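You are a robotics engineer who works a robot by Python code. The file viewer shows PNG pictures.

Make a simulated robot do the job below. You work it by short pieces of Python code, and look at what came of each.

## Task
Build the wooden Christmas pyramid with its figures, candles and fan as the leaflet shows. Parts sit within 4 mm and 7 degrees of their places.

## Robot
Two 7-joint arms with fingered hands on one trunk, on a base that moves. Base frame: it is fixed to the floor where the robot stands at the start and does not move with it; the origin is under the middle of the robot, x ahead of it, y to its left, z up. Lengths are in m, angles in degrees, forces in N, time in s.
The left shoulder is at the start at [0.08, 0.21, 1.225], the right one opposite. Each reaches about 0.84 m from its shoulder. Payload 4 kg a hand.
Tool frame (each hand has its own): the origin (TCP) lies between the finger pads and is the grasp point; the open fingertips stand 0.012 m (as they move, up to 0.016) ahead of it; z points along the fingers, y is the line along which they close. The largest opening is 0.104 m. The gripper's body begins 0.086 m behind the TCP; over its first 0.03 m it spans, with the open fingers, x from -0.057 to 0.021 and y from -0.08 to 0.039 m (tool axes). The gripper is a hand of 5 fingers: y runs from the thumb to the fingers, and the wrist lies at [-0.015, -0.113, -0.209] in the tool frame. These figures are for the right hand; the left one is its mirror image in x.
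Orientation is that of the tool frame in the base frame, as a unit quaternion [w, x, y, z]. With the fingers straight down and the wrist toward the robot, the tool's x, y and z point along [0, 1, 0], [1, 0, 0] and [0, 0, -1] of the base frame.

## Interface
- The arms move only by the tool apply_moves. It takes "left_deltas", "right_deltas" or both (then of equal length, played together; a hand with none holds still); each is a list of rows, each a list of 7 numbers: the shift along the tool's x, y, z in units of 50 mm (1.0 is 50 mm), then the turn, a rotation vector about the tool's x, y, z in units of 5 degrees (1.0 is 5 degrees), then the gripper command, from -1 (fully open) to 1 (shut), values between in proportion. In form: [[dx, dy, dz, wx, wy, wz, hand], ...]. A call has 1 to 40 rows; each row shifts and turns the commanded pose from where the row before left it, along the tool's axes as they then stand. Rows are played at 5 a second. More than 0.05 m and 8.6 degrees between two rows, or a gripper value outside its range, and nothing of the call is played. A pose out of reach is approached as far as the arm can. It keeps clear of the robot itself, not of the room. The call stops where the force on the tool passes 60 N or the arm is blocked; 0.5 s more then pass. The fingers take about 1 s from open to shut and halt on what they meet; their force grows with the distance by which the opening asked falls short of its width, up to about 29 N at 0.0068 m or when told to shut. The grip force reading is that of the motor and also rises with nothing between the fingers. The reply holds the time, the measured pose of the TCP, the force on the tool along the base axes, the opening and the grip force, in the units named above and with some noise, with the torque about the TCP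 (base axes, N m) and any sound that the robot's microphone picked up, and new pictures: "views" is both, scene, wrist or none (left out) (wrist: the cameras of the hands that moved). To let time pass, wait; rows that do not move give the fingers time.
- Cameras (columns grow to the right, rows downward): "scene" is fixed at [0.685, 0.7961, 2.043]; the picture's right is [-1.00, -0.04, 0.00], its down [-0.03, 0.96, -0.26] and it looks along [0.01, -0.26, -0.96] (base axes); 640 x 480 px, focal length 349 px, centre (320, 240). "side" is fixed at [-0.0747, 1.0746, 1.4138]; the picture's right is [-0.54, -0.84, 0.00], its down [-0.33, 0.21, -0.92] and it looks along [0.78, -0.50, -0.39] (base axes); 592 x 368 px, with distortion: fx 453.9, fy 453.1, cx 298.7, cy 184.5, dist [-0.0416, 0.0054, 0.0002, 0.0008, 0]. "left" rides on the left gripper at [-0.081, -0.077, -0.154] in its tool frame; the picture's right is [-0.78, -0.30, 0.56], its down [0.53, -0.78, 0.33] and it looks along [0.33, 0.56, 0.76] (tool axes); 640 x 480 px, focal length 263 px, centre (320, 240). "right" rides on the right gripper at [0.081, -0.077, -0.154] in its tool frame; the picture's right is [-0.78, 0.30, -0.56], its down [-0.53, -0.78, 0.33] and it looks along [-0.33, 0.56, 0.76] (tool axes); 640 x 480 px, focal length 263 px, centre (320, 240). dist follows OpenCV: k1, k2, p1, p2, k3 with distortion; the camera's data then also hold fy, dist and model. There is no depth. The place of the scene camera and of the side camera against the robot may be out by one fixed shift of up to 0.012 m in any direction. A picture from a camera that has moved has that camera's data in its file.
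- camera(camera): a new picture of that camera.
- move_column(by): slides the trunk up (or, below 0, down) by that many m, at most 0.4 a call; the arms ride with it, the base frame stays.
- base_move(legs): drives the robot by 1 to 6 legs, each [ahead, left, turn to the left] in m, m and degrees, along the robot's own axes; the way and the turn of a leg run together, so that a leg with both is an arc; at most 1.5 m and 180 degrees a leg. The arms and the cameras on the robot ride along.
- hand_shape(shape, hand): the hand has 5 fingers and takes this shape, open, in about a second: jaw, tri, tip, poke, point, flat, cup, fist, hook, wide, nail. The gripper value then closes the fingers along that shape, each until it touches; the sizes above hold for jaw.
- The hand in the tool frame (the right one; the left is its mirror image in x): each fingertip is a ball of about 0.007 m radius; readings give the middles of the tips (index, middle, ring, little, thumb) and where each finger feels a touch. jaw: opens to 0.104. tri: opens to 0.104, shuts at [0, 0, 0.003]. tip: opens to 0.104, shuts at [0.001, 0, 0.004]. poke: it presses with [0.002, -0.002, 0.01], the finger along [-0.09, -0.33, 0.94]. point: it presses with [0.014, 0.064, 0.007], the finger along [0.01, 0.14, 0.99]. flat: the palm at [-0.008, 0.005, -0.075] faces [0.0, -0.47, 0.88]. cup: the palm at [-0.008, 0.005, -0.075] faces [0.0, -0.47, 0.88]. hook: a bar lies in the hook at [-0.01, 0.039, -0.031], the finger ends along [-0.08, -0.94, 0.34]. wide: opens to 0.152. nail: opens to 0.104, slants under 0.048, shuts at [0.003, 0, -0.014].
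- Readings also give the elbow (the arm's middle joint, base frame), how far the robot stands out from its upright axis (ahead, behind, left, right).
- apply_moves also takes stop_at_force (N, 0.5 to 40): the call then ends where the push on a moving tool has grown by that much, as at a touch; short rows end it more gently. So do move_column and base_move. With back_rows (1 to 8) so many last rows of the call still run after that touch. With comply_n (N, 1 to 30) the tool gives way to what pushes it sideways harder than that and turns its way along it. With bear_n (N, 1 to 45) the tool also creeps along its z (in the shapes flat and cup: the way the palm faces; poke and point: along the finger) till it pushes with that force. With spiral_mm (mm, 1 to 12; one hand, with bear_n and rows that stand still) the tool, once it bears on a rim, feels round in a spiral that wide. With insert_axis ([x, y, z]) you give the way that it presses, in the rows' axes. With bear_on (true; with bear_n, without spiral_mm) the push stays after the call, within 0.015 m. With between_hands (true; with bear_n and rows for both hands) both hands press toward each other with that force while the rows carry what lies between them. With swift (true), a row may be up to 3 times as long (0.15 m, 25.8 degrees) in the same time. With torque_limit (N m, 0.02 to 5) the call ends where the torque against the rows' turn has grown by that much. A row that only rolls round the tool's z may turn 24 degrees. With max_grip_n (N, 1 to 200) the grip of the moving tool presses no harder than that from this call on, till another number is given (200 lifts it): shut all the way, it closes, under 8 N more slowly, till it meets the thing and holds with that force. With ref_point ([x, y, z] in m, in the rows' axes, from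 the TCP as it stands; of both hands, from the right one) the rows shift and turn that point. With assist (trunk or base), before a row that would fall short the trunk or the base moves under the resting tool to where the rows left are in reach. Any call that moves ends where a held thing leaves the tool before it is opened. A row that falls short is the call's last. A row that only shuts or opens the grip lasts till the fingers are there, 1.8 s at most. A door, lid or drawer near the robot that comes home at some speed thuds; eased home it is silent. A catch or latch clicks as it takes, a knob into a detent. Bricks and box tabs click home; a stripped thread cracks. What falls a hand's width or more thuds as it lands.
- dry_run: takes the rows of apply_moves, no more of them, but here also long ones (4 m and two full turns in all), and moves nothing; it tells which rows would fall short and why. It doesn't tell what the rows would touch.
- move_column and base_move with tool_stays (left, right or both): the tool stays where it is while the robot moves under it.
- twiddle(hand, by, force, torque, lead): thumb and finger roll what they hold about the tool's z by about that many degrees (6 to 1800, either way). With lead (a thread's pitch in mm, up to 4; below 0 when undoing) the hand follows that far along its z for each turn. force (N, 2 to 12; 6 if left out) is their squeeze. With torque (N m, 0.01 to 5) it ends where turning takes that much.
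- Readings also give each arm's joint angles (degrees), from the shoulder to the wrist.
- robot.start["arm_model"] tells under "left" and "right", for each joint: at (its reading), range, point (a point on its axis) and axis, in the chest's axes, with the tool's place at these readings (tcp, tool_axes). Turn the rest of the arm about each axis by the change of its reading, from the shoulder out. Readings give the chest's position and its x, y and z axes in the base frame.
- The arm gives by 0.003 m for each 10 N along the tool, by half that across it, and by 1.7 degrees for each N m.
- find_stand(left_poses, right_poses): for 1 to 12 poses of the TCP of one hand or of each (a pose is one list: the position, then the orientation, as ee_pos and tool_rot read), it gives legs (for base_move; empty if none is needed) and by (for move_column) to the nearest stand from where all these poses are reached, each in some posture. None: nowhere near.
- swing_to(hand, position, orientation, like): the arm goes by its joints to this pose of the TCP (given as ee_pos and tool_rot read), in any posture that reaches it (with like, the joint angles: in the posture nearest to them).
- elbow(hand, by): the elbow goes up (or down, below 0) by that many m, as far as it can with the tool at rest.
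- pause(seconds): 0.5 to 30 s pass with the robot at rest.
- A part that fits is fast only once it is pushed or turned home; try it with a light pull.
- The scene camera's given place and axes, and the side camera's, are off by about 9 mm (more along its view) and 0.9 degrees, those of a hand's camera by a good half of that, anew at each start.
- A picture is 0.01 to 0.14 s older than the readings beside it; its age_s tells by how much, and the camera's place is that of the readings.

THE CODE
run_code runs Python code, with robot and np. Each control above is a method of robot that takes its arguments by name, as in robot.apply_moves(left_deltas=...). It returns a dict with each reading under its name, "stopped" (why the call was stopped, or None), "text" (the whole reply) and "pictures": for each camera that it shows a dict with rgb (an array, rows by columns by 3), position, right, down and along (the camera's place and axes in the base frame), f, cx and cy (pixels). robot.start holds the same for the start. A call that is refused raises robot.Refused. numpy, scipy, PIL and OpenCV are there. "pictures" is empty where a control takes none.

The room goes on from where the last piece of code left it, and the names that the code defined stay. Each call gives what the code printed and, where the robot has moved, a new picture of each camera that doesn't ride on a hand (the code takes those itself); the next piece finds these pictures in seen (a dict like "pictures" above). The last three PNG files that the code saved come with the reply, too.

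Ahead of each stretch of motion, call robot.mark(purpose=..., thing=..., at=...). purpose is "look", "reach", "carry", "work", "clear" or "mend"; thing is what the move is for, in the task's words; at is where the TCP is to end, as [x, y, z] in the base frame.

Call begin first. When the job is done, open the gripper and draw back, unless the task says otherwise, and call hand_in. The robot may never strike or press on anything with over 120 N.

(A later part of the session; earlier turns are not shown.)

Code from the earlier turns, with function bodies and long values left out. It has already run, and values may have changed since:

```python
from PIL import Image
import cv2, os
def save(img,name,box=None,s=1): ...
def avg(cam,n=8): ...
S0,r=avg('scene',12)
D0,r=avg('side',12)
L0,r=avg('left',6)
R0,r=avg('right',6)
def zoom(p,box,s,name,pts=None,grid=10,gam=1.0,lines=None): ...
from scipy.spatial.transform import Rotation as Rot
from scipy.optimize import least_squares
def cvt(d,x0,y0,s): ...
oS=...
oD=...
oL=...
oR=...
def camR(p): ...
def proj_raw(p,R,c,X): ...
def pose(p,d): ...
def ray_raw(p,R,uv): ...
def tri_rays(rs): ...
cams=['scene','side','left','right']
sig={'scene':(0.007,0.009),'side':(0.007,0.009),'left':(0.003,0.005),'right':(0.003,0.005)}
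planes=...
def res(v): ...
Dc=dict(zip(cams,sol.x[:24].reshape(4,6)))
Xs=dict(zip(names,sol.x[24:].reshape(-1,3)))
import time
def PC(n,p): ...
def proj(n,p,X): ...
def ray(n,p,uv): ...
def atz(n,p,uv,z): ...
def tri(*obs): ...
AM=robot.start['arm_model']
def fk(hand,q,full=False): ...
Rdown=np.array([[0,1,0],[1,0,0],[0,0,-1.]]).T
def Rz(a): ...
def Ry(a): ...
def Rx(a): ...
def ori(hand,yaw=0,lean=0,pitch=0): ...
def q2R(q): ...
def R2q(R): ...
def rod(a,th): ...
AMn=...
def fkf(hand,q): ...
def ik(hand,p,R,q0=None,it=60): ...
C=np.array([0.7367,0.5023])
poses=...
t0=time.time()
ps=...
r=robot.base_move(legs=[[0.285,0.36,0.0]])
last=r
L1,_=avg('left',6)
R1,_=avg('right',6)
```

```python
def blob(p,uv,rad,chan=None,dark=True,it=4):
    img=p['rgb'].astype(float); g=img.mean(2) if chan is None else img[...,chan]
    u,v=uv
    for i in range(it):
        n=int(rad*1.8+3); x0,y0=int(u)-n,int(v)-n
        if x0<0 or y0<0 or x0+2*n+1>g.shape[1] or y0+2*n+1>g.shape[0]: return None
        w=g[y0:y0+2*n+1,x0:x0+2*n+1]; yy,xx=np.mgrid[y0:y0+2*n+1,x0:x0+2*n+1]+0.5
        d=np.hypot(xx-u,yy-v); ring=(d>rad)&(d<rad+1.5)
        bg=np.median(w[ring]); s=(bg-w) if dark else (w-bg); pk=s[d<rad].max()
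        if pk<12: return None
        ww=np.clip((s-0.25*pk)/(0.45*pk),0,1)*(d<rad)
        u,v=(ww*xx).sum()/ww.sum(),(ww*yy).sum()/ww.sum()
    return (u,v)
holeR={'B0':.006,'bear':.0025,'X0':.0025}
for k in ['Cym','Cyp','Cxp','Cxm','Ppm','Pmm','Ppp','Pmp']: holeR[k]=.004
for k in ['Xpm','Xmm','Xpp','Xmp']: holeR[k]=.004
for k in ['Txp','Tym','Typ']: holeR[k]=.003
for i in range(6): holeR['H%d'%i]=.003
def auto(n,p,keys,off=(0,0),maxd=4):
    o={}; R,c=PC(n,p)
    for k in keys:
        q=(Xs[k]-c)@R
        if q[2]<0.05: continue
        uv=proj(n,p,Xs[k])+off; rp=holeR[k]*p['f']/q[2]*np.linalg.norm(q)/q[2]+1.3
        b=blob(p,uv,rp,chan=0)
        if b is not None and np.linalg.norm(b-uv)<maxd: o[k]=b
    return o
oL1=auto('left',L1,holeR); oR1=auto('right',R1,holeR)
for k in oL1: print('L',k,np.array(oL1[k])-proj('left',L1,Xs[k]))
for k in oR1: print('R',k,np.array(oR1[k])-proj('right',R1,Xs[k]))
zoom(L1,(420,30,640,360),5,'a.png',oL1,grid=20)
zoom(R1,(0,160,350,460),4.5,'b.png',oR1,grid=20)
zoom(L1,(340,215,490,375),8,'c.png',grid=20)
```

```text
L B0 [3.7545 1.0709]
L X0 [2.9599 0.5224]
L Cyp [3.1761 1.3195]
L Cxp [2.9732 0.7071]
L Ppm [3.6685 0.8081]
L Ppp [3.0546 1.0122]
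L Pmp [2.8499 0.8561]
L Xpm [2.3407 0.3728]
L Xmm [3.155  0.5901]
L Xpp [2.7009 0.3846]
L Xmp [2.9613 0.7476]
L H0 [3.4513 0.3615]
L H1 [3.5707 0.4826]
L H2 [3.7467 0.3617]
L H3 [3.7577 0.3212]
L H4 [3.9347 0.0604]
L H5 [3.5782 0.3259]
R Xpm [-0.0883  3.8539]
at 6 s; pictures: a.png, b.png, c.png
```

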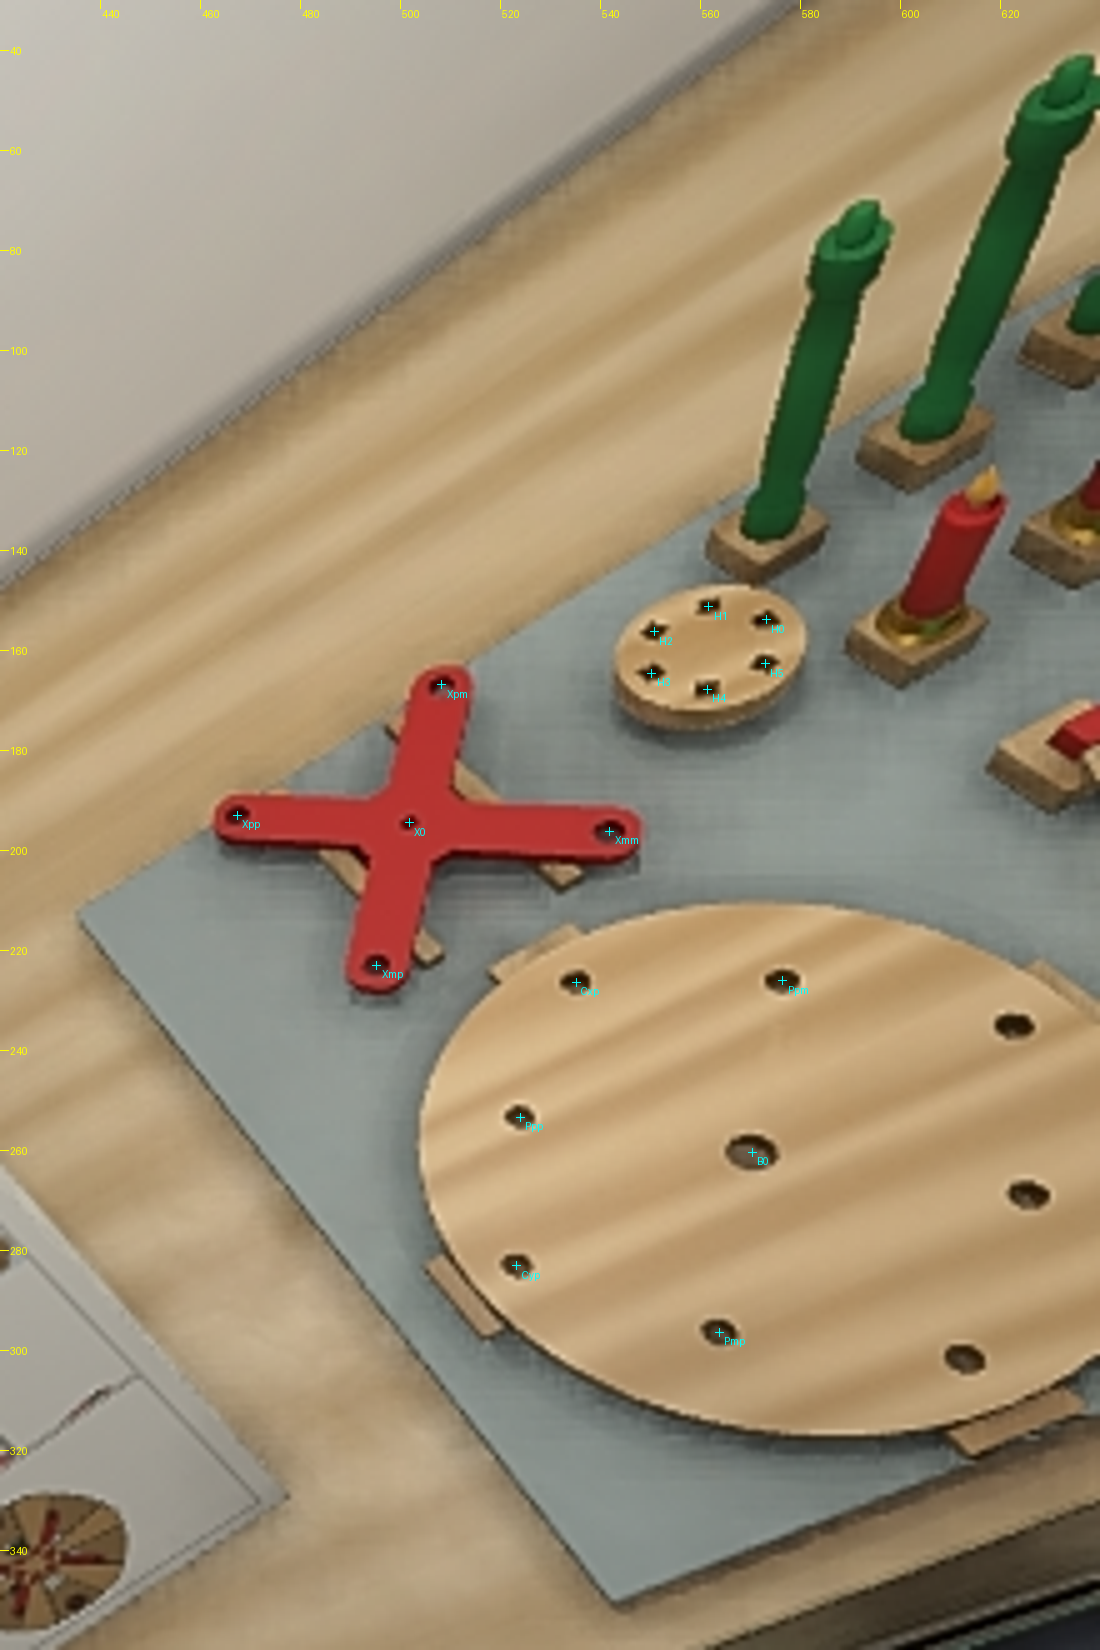

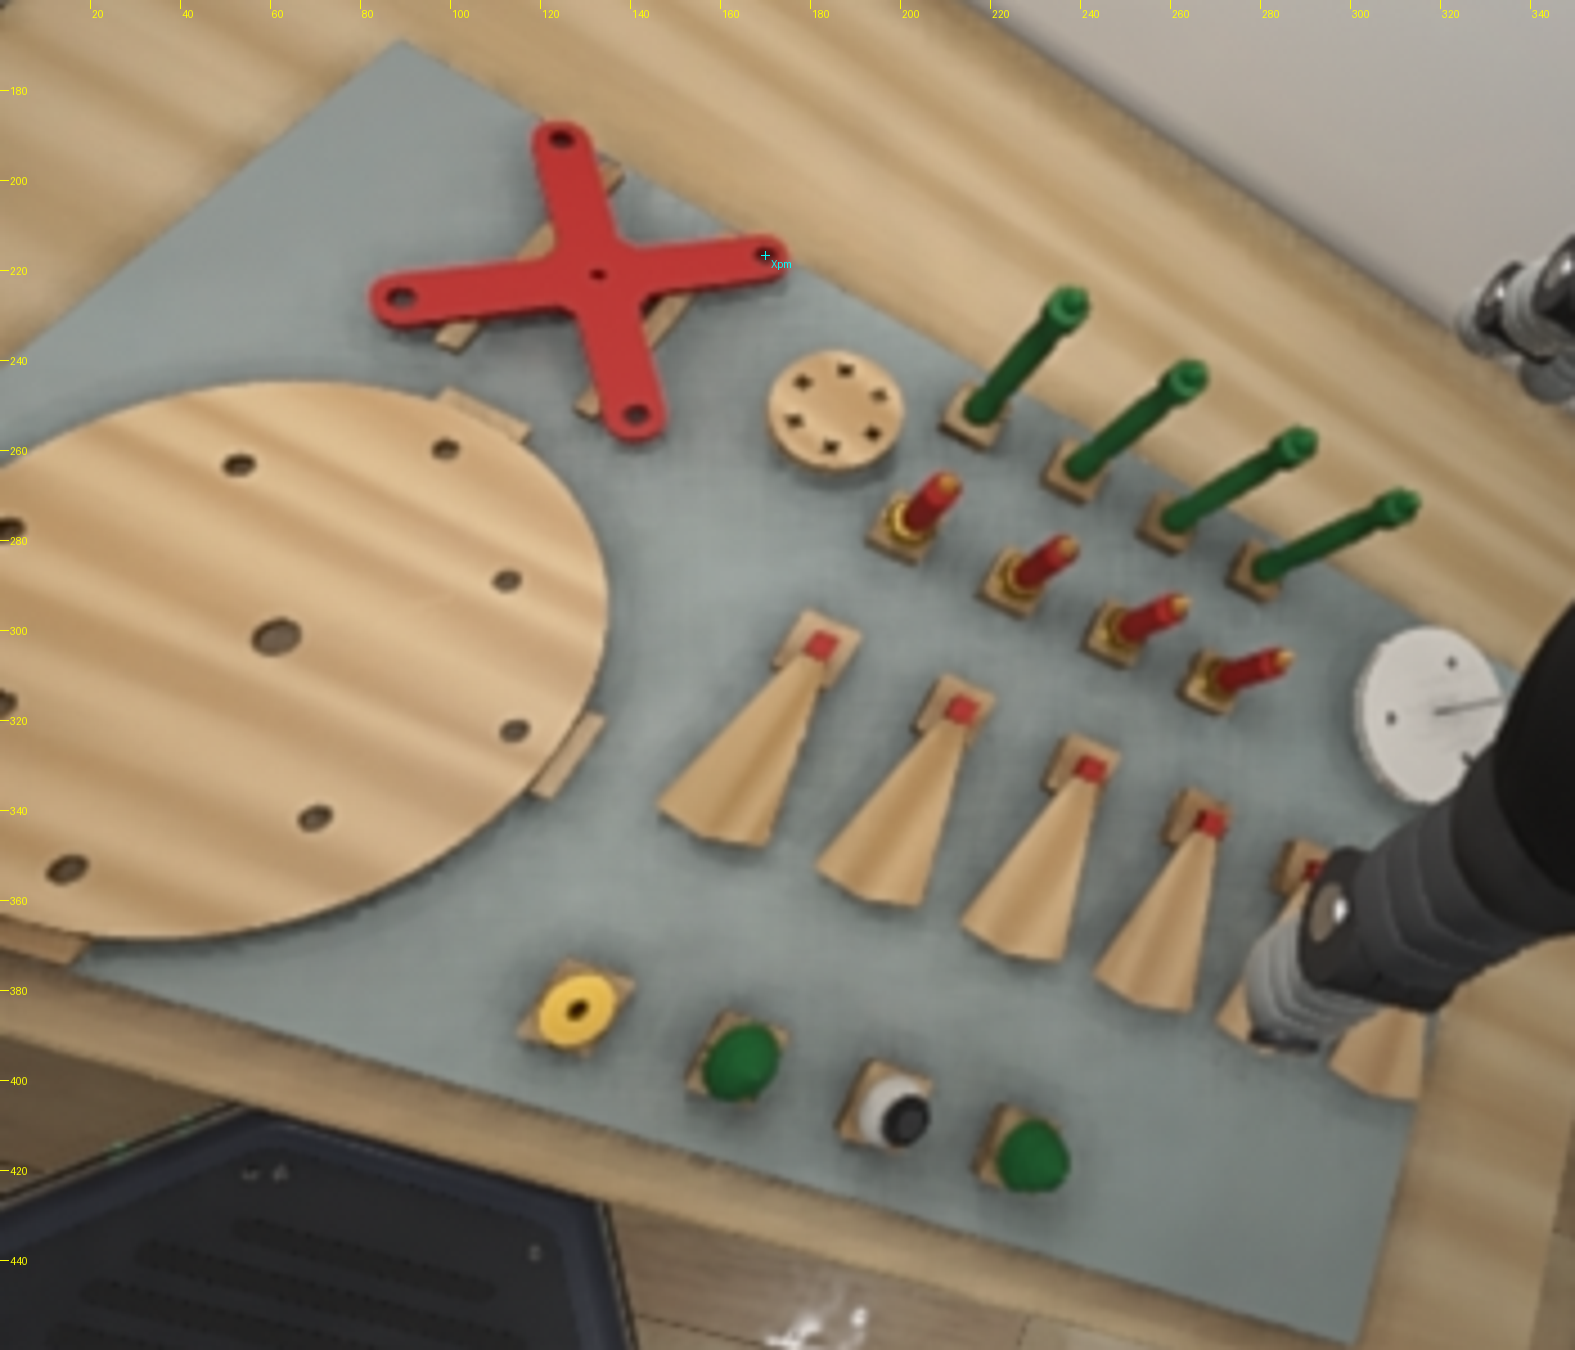

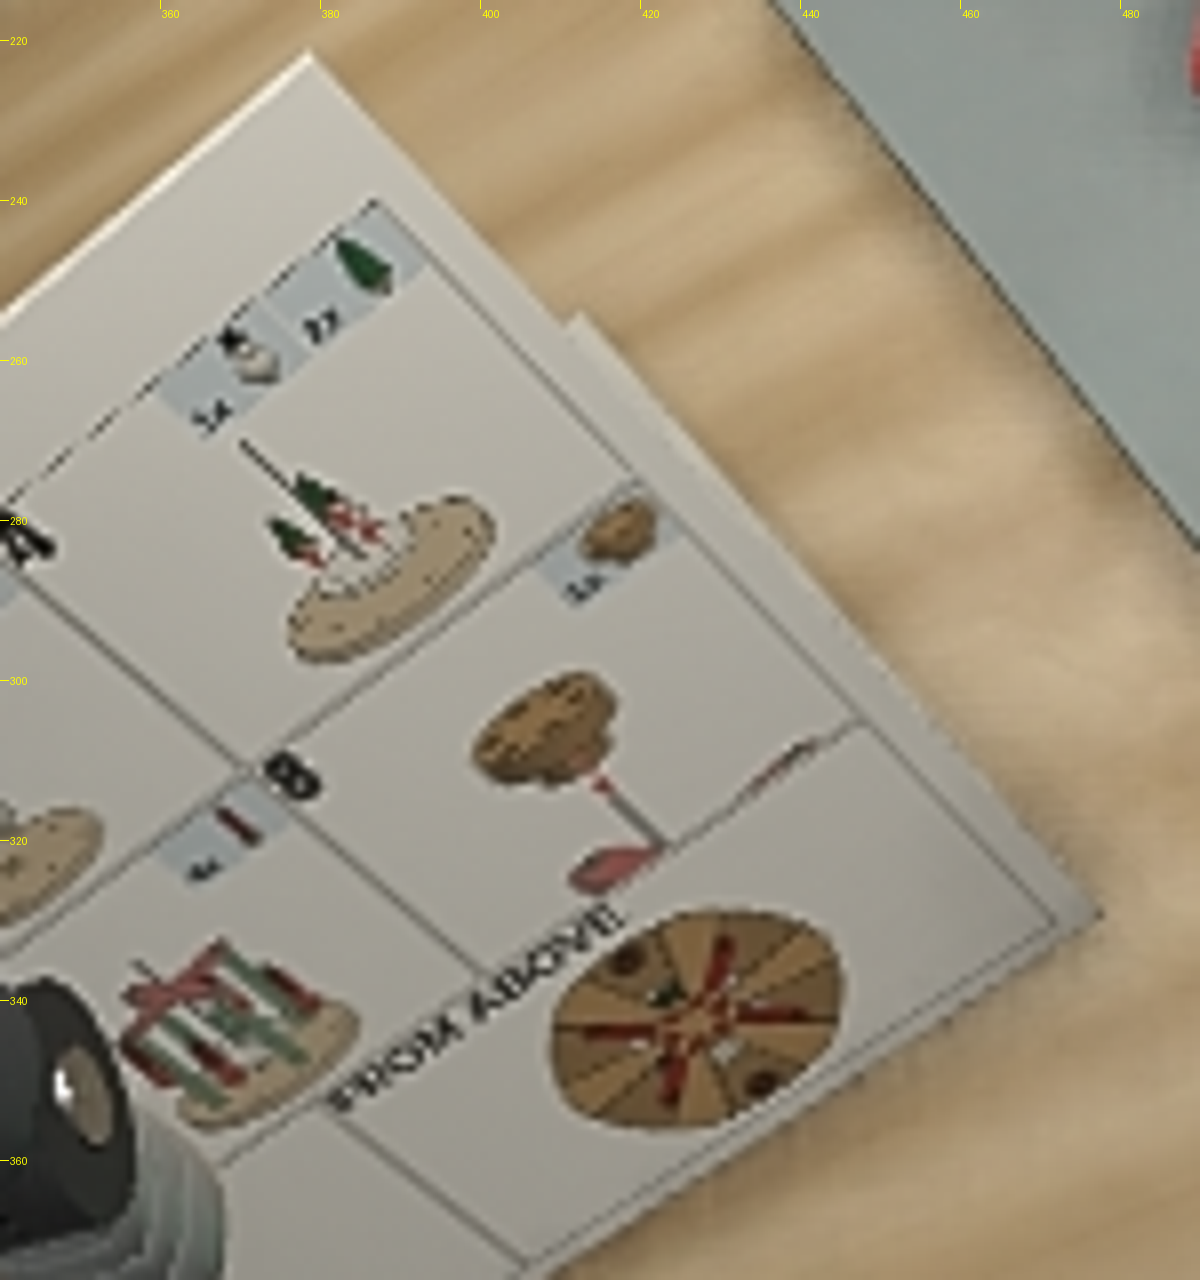

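```python
oL1=auto('left',L1,holeR,off=(3.5,0.8)); oR1=auto('right',R1,[k for k in holeR if k!='Tym'],off=(0,5),maxd=5)
oL1.update(cvt(dict(post4=(868,208),post3=(1081,63),cand4=(995,464),Mpp=(77,914),Mmp=(618,1602)),420,30,5))
oR1.update(cvt(dict(Mpp=(401,39),Mmm=(1356,1343),b6lo=(657,804),b6hi=(767,846),b5lo=(814,865),b5hi=(920,908),b4lo=(961,923),b4hi=(1061,962),b3lo=(1094,975),b3hi=(1191,1013),b1hi=(1419,1101),hat=(907,1121),Sbot=(1435,713)),0,160,4.5))
for k in oR1:
    if k in Xs: print('R',k,np.array(oR1[k])-proj('right',R1,Xs[k]))
V=[dict(n='scene',p=S0,o=oS,st=0),dict(n='side',p=D0,o=oD,st=0),dict(n='left',p=L0,o=oL,st=1),dict(n='right',p=R0,o=oR,st=1),dict(n='left',p=L1,o=oL1,st=0),dict(n='right',p=R1,o=oR1,st=0)]
from scipy.sparse import lil_matrix
def BA(verbose=True,vs=(0.0003,0.0007),extra=None):
    global Dc,Xs,BAo
    nm=sorted({k for v in V for k in v['o'] if sum(k in w['o'] for w in V)>=2}); ix={k:i for i,k in enumerate(nm)}
    for k in nm:
        if k not in Xs: Xs[k]=tri_rays([ray(v['n'],v['p'],v['o'][k]) for v in V if k in v['o']])
    nv=len(V); o1=24; o2=o1+3; o3=o2+6*nv
    Rs=[camR(v['p']) for v in V]; KS=[[k for k in v['o'] if k in ix] for v in V]
    UV=[np.array([v['o'][k] for k in ks]) for v,ks in zip(V,KS)]; II=[[ix[k] for k in ks] for ks in KS]
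    W=[np.array([0.2 if (k in holeR and v['n'] in('left','right')) else 0.35 for k in ks])[:,None] for v,ks in zip(V,KS)]
    pls=[[ix[k] for k in pl if k in ix] for pl in planes]
    def vpose(i,x):
        v=V[i]; d=x[6*cams.index(v['n']):][:6]+x[o2+6*i:o2+6*i+6]
        R=Rs[i]@Rot.from_rotvec(d[3:]).as_matrix(); c=np.array(v['p']['position'])+Rs[i]@d[:3]
        if v['st']:
            G=Rot.from_rotvec([0,0,x[o1+2]]).as_matrix(); R=G@R; c=G@c+[x[o1],x[o1+1],0]
        return R,c
    def res(x):
        X=x[o3:].reshape(-1,3); out=[]
        for i,v in enumerate(V):
            e=(proj_raw(v['p'],*vpose(i,x),X[II[i]])-UV[i])/W[i]
            out.append((np.sign(e)*np.sqrt(2*4*(np.sqrt(1+e*e/4)-1))).ravel())
            out.append(x[o2+6*i:o2+6*i+3]/vs[0]); out.append(x[o2+6*i+3:o2+6*i+6]/vs[1])
        for j,n in enumerate(cams):
            out.append(x[6*j:6*j+3]/sig[n][0]); out.append(x[6*j+3:6*j+6]/sig[n][1])
        out.append(x[o1:o2]/[0.01,0.01,0.01])
        for pl in pls: out.append((X[pl,2]-X[pl,2].mean())/0.0002)
        return np.concatenate(out)
    x0=np.r_[np.concatenate([Dc[n] for n in cams]),np.zeros(3+6*nv),np.array([Xs[k] for k in nm]).ravel()]
    s=least_squares(res,x0,x_scale=0.001,method='lm' )
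    x=s.x; cov=np.linalg.inv(s.jac.T@s.jac); sd=np.sqrt(np.diag(cov))
    Dc=dict(zip(cams,x[:24].reshape(4,6))); Xs.update(dict(zip(nm,x[o3:].reshape(-1,3))))
    if verbose:
        for j,n in enumerate(cams): print(n,(Dc[n][:3]*1000).round(2),np.degrees(Dc[n][3:]).round(2),'sd',(sd[6*j:6*j+3]*1000).round(1),np.degrees(sd[6*j+3:6*j+6]).round(2))
        print('stand',x[o1:o2]*[1000,1000,57.3])
        for i,v in enumerate(V):
            e=proj_raw(v['p'],*vpose(i,x),x[o3:].reshape(-1,3)[II[i]])-UV[i]; en=np.linalg.norm(e,axis=1)
            print(i,v['n'],'n',len(en),'rms %.2f'%np.sqrt((en**2).mean()),'worst',KS[i][en.argmax()],'%.2f'%en.max(),(x[o2+6*i:o2+6*i+3]*1000).round(2),np.degrees(x[o2+6*i+3:o2+6*i+6]).round(3))
        for k in ['B0','bear']: print(k,Xs[k],sd[o3+3*ix[k]:][:3]*1000)
    for i,v in enumerate(V): v['pose']=vpose(i,x)
BA()
```

```text
R B0 [0.1898 5.6599]
R bear [-0.3413  7.7427]
R X0 [0.3959 4.6232]
R Cym [0.3314 5.5657]
R Cxp [0.3857 4.6332]
R Cxm [0.1594 6.7207]
R Ppm [0.6703 5.0354]
R Pmm [-0.0912  5.9598]
R Ppp [0.2157 5.2514]
R Xpm [-0.0883  3.8539]
R Xmm [0.1664 4.4316]
R Xpp [0.5174 4.3294]
R Xmp [0.071  4.7031]
R Txp [0.8073 4.5561]
R Typ [0.6973 4.5337]
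R H0 [0.3274 4.2562]
R H1 [0.4188 4.4386]
R H2 [0.3836 4.4889]
R H3 [0.7253 4.5401]
R H4 [0.7887 4.493 ]
R H5 [0.5539 4.391 ]
R Mmm [1.7633 6.1897]
R b6lo [0.5157 4.8615]
R b6hi [1.3466 6.2576]
R b5lo [0.037  4.6242]
R b5hi [0.7589 6.8741]
R b4lo [0.4571 5.1307]
R b4hi [0.8635 7.104 ]
R b3lo [0.6866 5.4834]
R b3hi [1.1331 6.975 ]
R b1hi [0.8808 6.5362]
R hat [0.0955 5.8725]
R Sbot [0.1042 4.694 ]
scene [-7.49 -1.34  5.  ] [-0.98 -0.42 -0.06] sd [4.7 4.  3.6] [0.18 0.23 0.18]
side [-7.8  14.55  9.29] [-0.35  0.17  0.25] sd [3.4 3.3 4.3] [0.13 0.17 0.12]
left [-0.04  0.59 -3.11] [-0.36  0.15 -0.  ] sd [2.  2.1 2. ] [0.13 0.1  0.14]
right [ 0.68 -0.34 -1.7 ] [ 0.35 -0.12  0.13] sd [2.2 2.1 2.1] [0.13 0.12 0.14]
stand [-5.5218 -2.0493 -0.0542]
0 scene n 34 rms 0.23 worst Mmm 0.45 [-0.01 -0.    0.01] [-0.006 -0.003 -0.   ]
1 side n 36 rms 0.32 worst b1lo 0.70 [-0.01  0.03  0.02] [-0.002  0.001  0.002]
2 left n 46 rms 0.34 worst Xpm 0.72 [-0.15 -0.07  0.14] [ 0.008 -0.042 -0.014]
3 right n 26 rms 0.30 worst Mmm 0.82 [ 0.02  0.23 -0.02] [-0.027 -0.006 -0.014]
4 left n 25 rms 0.13 worst Mpp 0.35 [ 0.15  0.07 -0.17] [-0.015  0.045  0.014]
5 right n 34 rms 0.32 worst b6hi 0.81 [-0.01 -0.23  0.  ] [0.034 0.004 0.016]
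B0 [0.73   0.5    0.8955] [2.2459 2.2455 3.3796]
bear [0.664  0.3571 0.9044] [2.3128 2.5158 3.2978]
at 6 s; pictures: none, as the robot has not moved
```

```python
def mount(r,h,p):
    Rt=q2R(np.array(r[h+'_tool_rot'])/np.linalg.norm(r[h+'_tool_rot'])); return Rt.T@(np.array(p['position'])-r[h+'_ee_pos']), Rt.T@camR(p)
MT={}
for h,pa,pb in (('left',L0,L1),('right',R0,R1)):
    a=mount(robot.start,h,pa); b=mount(last,h,pb); print(h,a[0],b[0],np.degrees(Rot.from_matrix(a[1].T@b[1]).as_rotvec()))
    MT[h]=((a[0]+b[0])/2,Rot.from_matrix([a[1],b[1]]).mean().as_matrix())
print(MT)
def tcp(h,r=None):
    r=r or last; q=np.array(r[h+'_tool_rot'],float); return np.array(r[h+'_ee_pos'],float),q2R(q/np.linalg.norm(q))
G={'left':-1.0,'right':-1.0}
def gw(w): return float(np.clip(1-2*w/0.104,-1,1))
def path(h,wps,v=0.04,w=7.0,n=None,blend=0.03,ease=True):
    """wps: list of (p,R or None,g or None). returns list of (p,R,g) samples"""
    p0,R0_=tcp(h); K=[(p0,R0_,G[h])]
    for p,R,g in wps:
        K.append((K[-1][0] if p is None else np.array(p,float),K[-1][1] if R is None else R,K[-1][2] if g is None else g))
    P=[];RR=[];GG=[]
    for (pa,Ra,ga),(pb,Rb,gb) in zip(K[:-1],K[1:]):
        rv=Rot.from_matrix(Ra.T@Rb).as_rotvec(); cost=max(np.linalg.norm(pb-pa)/v,np.degrees(np.linalg.norm(rv))/w,0.05); m=max(2,int(cost*40))
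        for s in np.arange(m)/m: P.append(pa+(pb-pa)*s); RR.append(Ra@Rot.from_rotvec(rv*s).as_matrix()); GG.append(ga+(gb-ga)*s)
    P.append(K[-1][0]);RR.append(K[-1][1]);GG.append(K[-1][2]); P=np.array(P); N=len(P)
    if len(K)>2 and blend>0:
        k=max(1,int(blend/v*40)); Q=P.copy()
        for i in range(N):
            j=min(k,i,N-1-i); Q[i]=P[i-j:i+j+1].mean(0)
        P=Q
    T=(N-1)/40
    if n is None: n=max(1,int(np.ceil(T+(1.2 if (ease and T>1.5) else 0)-1e-6)))
    if ease and n>2:
        sp=np.ones(n); sp[0]=sp[-1]=0.45; s=np.cumsum(sp)/sp.sum()
    else: s=np.arange(1,n+1)/n
    out=[]
    for t in s*(N-1):
        i=min(int(t),N-2); f=t-i
        out.append((P[i]*(1-f)+P[i+1]*f,RR[i]@Rot.from_rotvec(Rot.from_matrix(RR[i].T@RR[i+1]).as_rotvec()*f).as_matrix(),GG[i]*(1-f)+GG[i+1]*f))
    return out
def rows(h,S):
    p,R=tcp(h); out=[]
    for pn,Rn,g in S:
        out.append([*map(float,R.T@(pn-p)/0.05),*map(float,np.degrees(Rot.from_matrix(R.T@Rn).as_rotvec())/5),float(np.clip(g,-1,1))]); p,R=pn,Rn
    return out
def brief(r,hs=('left','right')):
    for h in hs:
        p,R=tcp(h,r); print(h,'t',r['t'],'p',p,'F',r[h+'_force'],'T',r[h+'_ft_torque'],'w',r[h+'_gripper_width'],'gf',r[h+'_gripper_force'],'q',np.round(r[h+'_joint angles']).astype(int))
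    if r['stopped']: print('STOPPED:',r['stopped'])
    for l in r['text'].split('\n'):
        key=l.split(':')[0]
        if not any(key.endswith(e) for e in ('_ee_pos','_tool_rot','_force','_ft_torque','_gripper_width','_shape','_fingertips','_joint angles','_elbow')) and key not in('t','trunk travel left (down, up)','robot x, y, heading','stands out','chest position','chest axes'): print('  >',l)
def go(left=None,right=None,dry=False,v=0.04,w=7.0,hold=0,blend=0.03,ease=True,quiet=False,**kw):
    global last
    W={h:x for h,x in (('left',left),('right',right)) if x is not None}
    S={h:path(h,x,v,w,None,blend,ease) for h,x in W.items()}; n=max(len(s) for s in S.values())
    S={h:path(h,x,v,w,n,blend,ease) for h,x in W.items()}
    A={h+'_deltas':rows(h,s)+[[0,0,0,0,0,0,float(s[-1][2])]]*hold for h,s in S.items()}
    if dry:
        r=robot.dry_run(**A); print(n,'rows;',r['text']); return S
    r=robot.apply_moves(**A,**kw); last=r
    for h,s in S.items(): G[h]=float(s[-1][2])
    if not quiet: brief(r,list(W))
    return r
def fakecam(h,p,R):
    Rc=R@MT[h][1]; return dict(position=p+R@MT[h][0],right=Rc[:,0],down=Rc[:,1],along=Rc[:,2],f=263.2,cx=320.,cy=240.)
chest=np.array(last['chest position'])
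for yaw,pit,cp in [(-21,-35,(0.48,0.65,1.10)),(-25,-30,(0.50,0.65,1.12)),(-30,-35,(0.50,0.67,1.10))]:
    R=ori('left',yaw,0,pit); p=np.array(cp)-R@MT['left'][0]; fc=fakecam('left',p,R)
    q,e,mg,pts=ik('left',p-chest,R,last['left_joint angles'])
    print(yaw,pit,p,q.round(),e.round(4),mg.round(),'elbow',pts[3]+chest,'wrist',pts[5]+chest)
    print(proj('left',fc,[[.73,.5,.9],[.73,.5,1.1],[.664,.357,.9],[.77,.545,1.03],[.89,.09,1.0]]).round().tolist())
```

```text
left [-0.0815 -0.0771 -0.1547] [-0.0815 -0.0795 -0.1534] [ 0.0977 -0.2297 -0.0966]
right [ 0.0809 -0.0768 -0.1549] [ 0.079  -0.0785 -0.1556] [ 0.0034 -0.1081  0.037 ]
{'left': (array([-0.0815, -0.0783, -0.154 ]), array([[-0.7766,  0.5341,  0.334 ],
       [-0.2954, -0.7771,  0.5557],
       [ 0.5564,  0.3329,  0.7613]])), 'right': (array([ 0.0799, -0.0777, -0.1553]), array([[-0.7767, -0.5345, -0.3332],
       [ 0.2964, -0.7769,  0.5555],
       [-0.5558,  0.3327,  0.7618]]))}
-21 -35 [0.6516 0.6714 1.0187] [ 54. -12.   9. 109.  73. -86. -81.] 0.0 29.0 elbow [0.3203 0.501  1.0671] wrist [0.4582 0.7618 1.125 ]
[[481.0, 228.0], [386.0, 69.0], [654.0, 139.0], [374.0, 164.0], [566.0, -2.0]]
-25 -30 [0.6657 0.6626 1.0258] [ 56.  -7.   1. 110.  66. -88. -75.] 0.0 27.0 elbow [0.3336 0.5198 1.0618] wrist [0.4883 0.7621 1.1501]
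[[468.0, 230.0], [375.0, 73.0], [624.0, 141.0], [363.0, 170.0], [531.0, -1.0]]
-30 -35 [0.6728 0.6643 1.0187] [ 58.  -4.   1. 103.  72. -92. -81.] 0.0 23.0 elbow [0.3437 0.5331 1.0591] wrist [0.496  0.7839 1.125 ]
[[467.0, 238.0], [370.0, 83.0], [610.0, 149.0], [360.0, 178.0], [507.0, 38.0]]
at 6 s; pictures: none, as the robot has not moved
```

```python
Rm=(MT['left'][1]*np.array([[-1],[1],[1]])*np.array([-1,1,1])+MT['right'][1])/2
print(Rm)
U,_,Vt=np.linalg.svd(Rm); Rm=U@Vt
MT={'right':(np.array([0.0812,-0.077,-0.1545]),Rm),'left':(np.array([-0.0812,-0.077,-0.1545]),Rm*np.array([[-1],[1],[1]])*np.array([-1,1,1]))}
def tool_of(h,p):
    R=camR(p)@MT[h][1].T; return np.array(p['position'])-R@MT[h][0],R
CUR={}
def sync(hs=('left','right')):
    for h in hs: CUR[h]=tool_of(h,robot.camera(camera=h)['pictures'][h])
def tcp(h,r=None):
    if r is None: return CUR[h]
    q=np.array(r[h+'_tool_rot'],float); return np.array(r[h+'_ee_pos'],float),q2R(q/np.linalg.norm(q))
_go=go
def go(left=None,right=None,**kw):
    sync([h for h,x in (('left',left),('right',right)) if x is not None]); return _go(left,right,**kw)
sync(); print(CUR['left'][0],CUR['right'][0],tool_of('left',L1)[0])
RobsL=ori('left',-25,0,-30); pobsL=np.array([0.655,0.665,1.03])
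Rb=ori('right',45)
S=go(left=[(pobsL,RobsL,0.6)],right=[([*Xs['bear'][:2],0.97],Rb,gw(0.036))],dry=True)
for k in ['B0','bear','post1','post4','hat','tree1','tree2','Sbot','Stop','Txp','X0','H0','Mmp','cand1']: print(k,Xs[k])
```

```text
[[-0.7767 -0.5343 -0.3336]
 [ 0.2959 -0.777   0.5556]
 [-0.5561  0.3328  0.7616]]
[0.7224 0.7394 1.3027] [0.7729 0.2981 1.2789] [0.7224 0.7394 1.3027]
10 rows; every row is in reach
left fingertips at the last pose, as now bent (base frame): [[0.699, 0.636, 1.057], [0.708, 0.651, 1.057], [0.714, 0.667, 1.061], [0.709, 0.686, 1.076], [0.609, 0.685, 1.0]]
right fingertips at the last pose, as now bent (base frame): [[0.701, 0.403, 0.967], [0.714, 0.391, 0.966], [0.726, 0.379, 0.97], [0.735, 0.367, 0.989], [0.622, 0.315, 0.968]]
B0 [0.73   0.5    0.8955]
bear [0.664  0.3571 0.9044]
post1 [0.9235 0.193  1.0364]
post4 [0.919  0.351  1.0364]
hat [0.6659 0.2473 0.9357]
tree1 [0.6659 0.1904 0.9491]
tree2 [0.6643 0.3017 0.9491]
Sbot [0.8903 0.0888 0.9222]
Stop [0.8899 0.089  1.0824]
Txp [0.9177 0.089  0.9213]
X0 [0.8887 0.5037 0.8968]
H0 [0.8814 0.3837 0.9085]
Mmp [0.629  0.6127 0.8773]
cand1 [0.86   0.1933 0.9741]
at 6 s; pictures: scene, side
```

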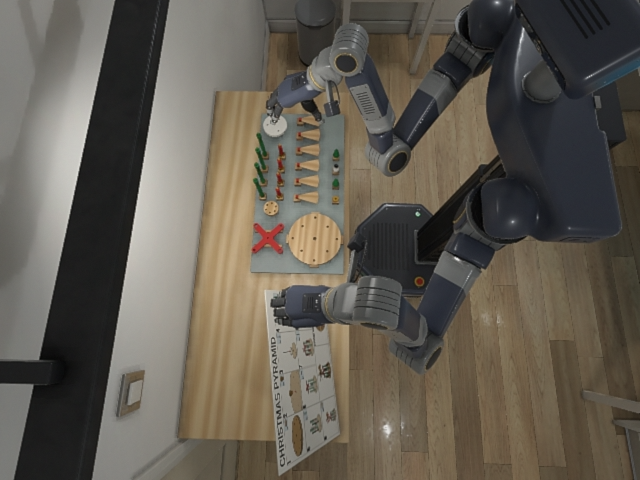

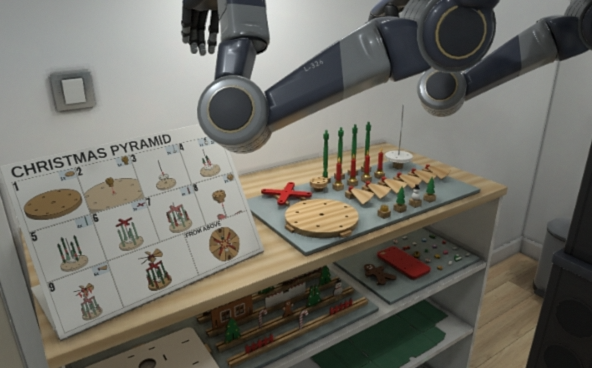

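```python
robot.mark(purpose='reach',thing='bearing',at=[0.664,0.357,0.905])
r=robot.hand_shape(shape='tip',hand='right'); last=r
print(r['right_fingertips'],r['right_gripper_width'])
r=go(left=[(pobsL,RobsL,0.6)],right=[([*Xs['bear'][:2],0.965],Rb,gw(0.036))])
print(r['text'])
L2,_=avg('left',6); R2,_=avg('right',6)
print(tool_of('left',L2)[0],tool_of('right',R2)[0])
save(L2['rgb'],'a.png',None,2); save(R2['rgb'],'b.png',None,2)
```

```text
[[0.0006, 0.0576, 0.0022], [-0.0087, -0.004, -0.0461], [-0.0254, -0.0062, -0.0492], [-0.0368, -0.0091, -0.0564], [0.0, -0.059, 0.0018]] 0.0978
left t 10.4 p [0.656  0.6647 1.0316] F [-0.4, -1.1, -0.4] T [0.03, 0.02, 0.02] w 0.0193 gf 0.1 q [ 90  -9 -26 112  64 -94 -77]
right t 10.4 p [0.6639 0.3575 0.9656] F [-0.4, -0.3, 0.0] T [-0.02, 0.03, 0.06] w 0.0342 gf 0.1 q [-98   1  71 109  11 -74 -18]
  > left joints allow a turn about the tool's z of: [260.0, -130.0]
  > right joints allow a turn about the tool's z of: [210.0, -70.0]
t: 10.4
left_ee_pos: [0.656, 0.6647, 1.0316]
left_tool_rot: [0.217, 0.814, 0.52, 0.141]
left_force: [-0.4, -1.1, -0.4]
left_ft_torque: [0.03, 0.02, 0.02]
left_gripper_width: 0.0193
left_gripper_force: 0.1
left_shape: jaw
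left_fingertips: [[-0.0063, 0.0181, 0.0035], [0.0113, 0.0165, 0.004], [0.0271, 0.0177, -0.0001], [0.043, 0.02, -0.0124], [-0.0003, -0.0195, 0.0035]]
left_joint angles: [89.5, -8.7, -26.3, 111.7, 63.5, -94.5, -77.1]
left_elbow: [0.3537, 0.5033, 1.065]
right_ee_pos: [0.6639, 0.3575, 0.9656]
right_tool_rot: [0.001, 0.382, 0.924, 0.003]
right_force: [-0.4, -0.3, 0.0]
right_ft_torque: [-0.02, 0.03, 0.06]
right_gripper_width: 0.0342
right_gripper_force: 0.1
right_shape: tip
right_fingertips: [[-0.0002, 0.025, 0.0043], [-0.0095, -0.0039, -0.0483], [-0.0252, -0.0068, -0.0541], [-0.0373, -0.0073, -0.0622], [-0.0001, -0.0258, 0.0031]]
right_joint angles: [-97.9, 0.8, 71.0, 108.8, 10.8, -73.5, -18.2]
right_elbow: [0.345, 0.1424, 1.0572]
left joints allow a turn about the tool's z of: [260.0, -130.0]
right joints allow a turn about the tool's z of: [210.0, -70.0]
trunk travel left (down, up): [-0.733, 0.107]
robot x, y, heading: [0.2814, 0.3575, 0.1]
stands out: [0.441, 0.27, 0.463, 0.282]
chest position: [0.2853, 0.3575, 1.3581]
chest axes: [[1.0, -0.0023, -0.0013], [0.0023, 1.0, -0.0003], [0.0013, 0.0003, 1.0]]
[0.6572 0.6638 1.0304] [0.6636 0.3574 0.9665]
at 10 s; pictures: scene, side, a.png, b.png
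```

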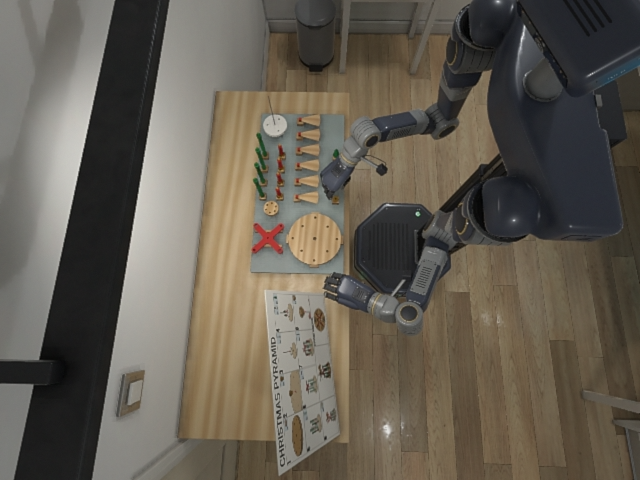

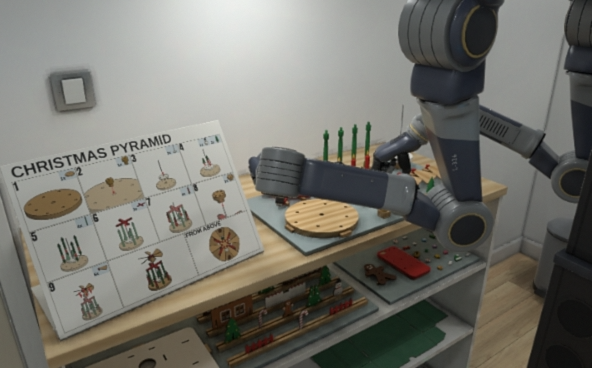

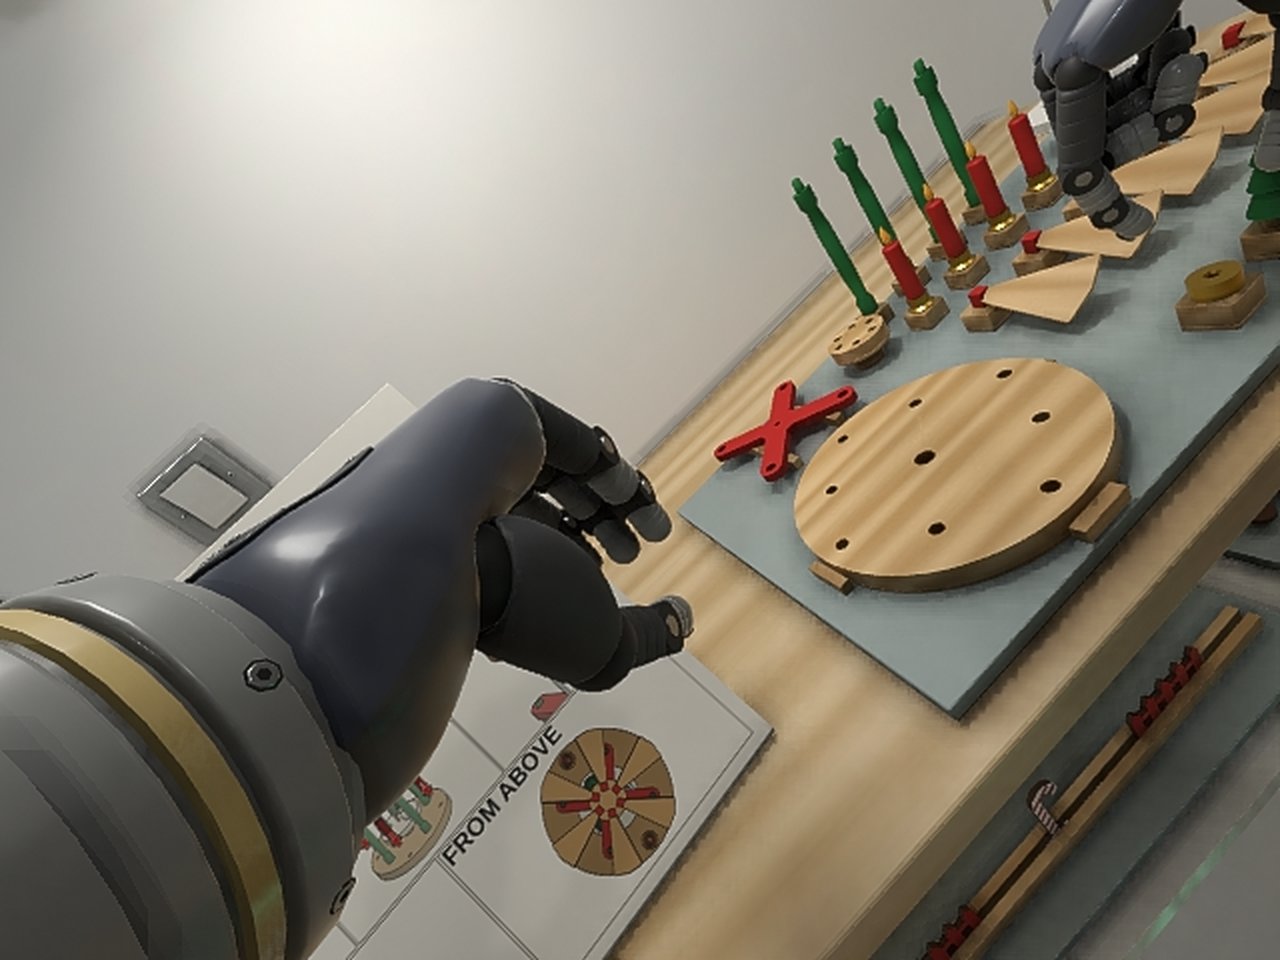

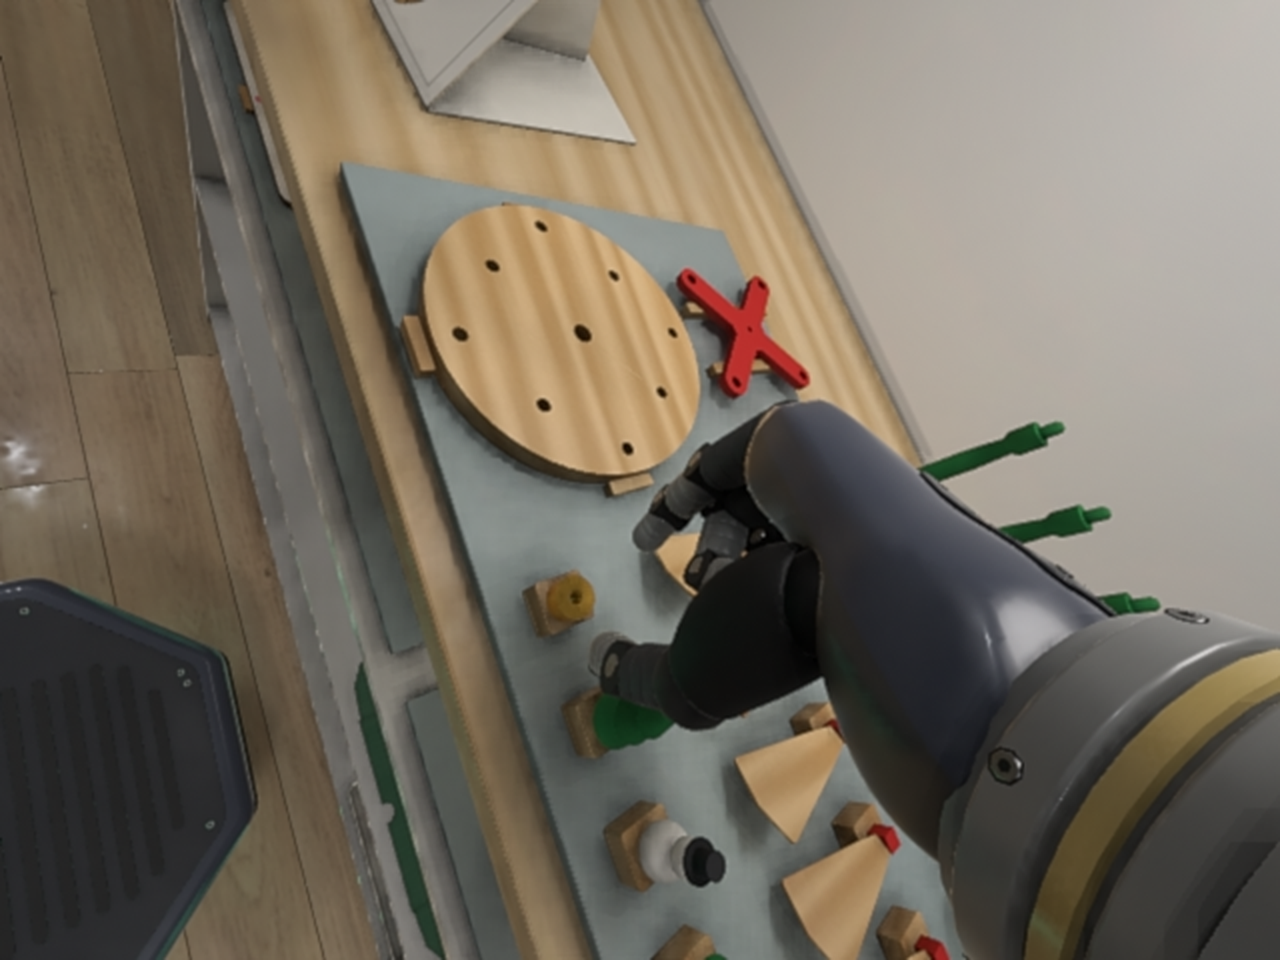

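```python
baseK=['B0','Cym','Cyp','Cxp','Cxm','Ppm','Pmm','Ppp','Pmp']; crossK=['X0','Xpm','Xmm','Xpp','Xmp']; hubK=['H%d'%i for i in range(6)]
oL2=auto('left',L2,baseK+crossK+['bear'],maxd=5); oR2=auto('right',R2,baseK+crossK+['bear'],maxd=5)
for k in oL2: print('L',k,np.array(oL2[k])-proj('left',L2,Xs[k]))
for k in oR2: print('R',k,np.array(oR2[k])-proj('right',R2,Xs[k]))
zoom(L2,(380,0,640,200),6,'a.png',oL2,grid=20)
zoom(R2,(240,200,400,460),6,'b.png',oR2,grid=20,gam=0.7)
im=zoom(L2,(255,350,355,450),12,None,grid=0); im.rotate(-46,Image.BICUBIC).save('c.png')
```

```text
L Cxp [-3.7277 -3.3242]
L Xpm [3.0593 0.3278]
L Xmm [0.8171 3.8301]
L Xpp [1.6169 1.3471]
L Xmp [3.863  0.7204]
R Cyp [ 3.625  -2.5822]
R Cxp [ 2.9139 -2.9242]
R Ppm [ 3.3918 -3.525 ]
R Ppp [ 3.0505 -2.833 ]
R X0 [ 2.1916 -3.0303]
R Xpm [-3.7792  1.5675]
R Xmm [-1.8976  2.637 ]
R Xpp [ 2.0522 -2.7516]
R Xmp [-1.4942  4.6274]
at 10 s; pictures: a.png, b.png, c.png
```

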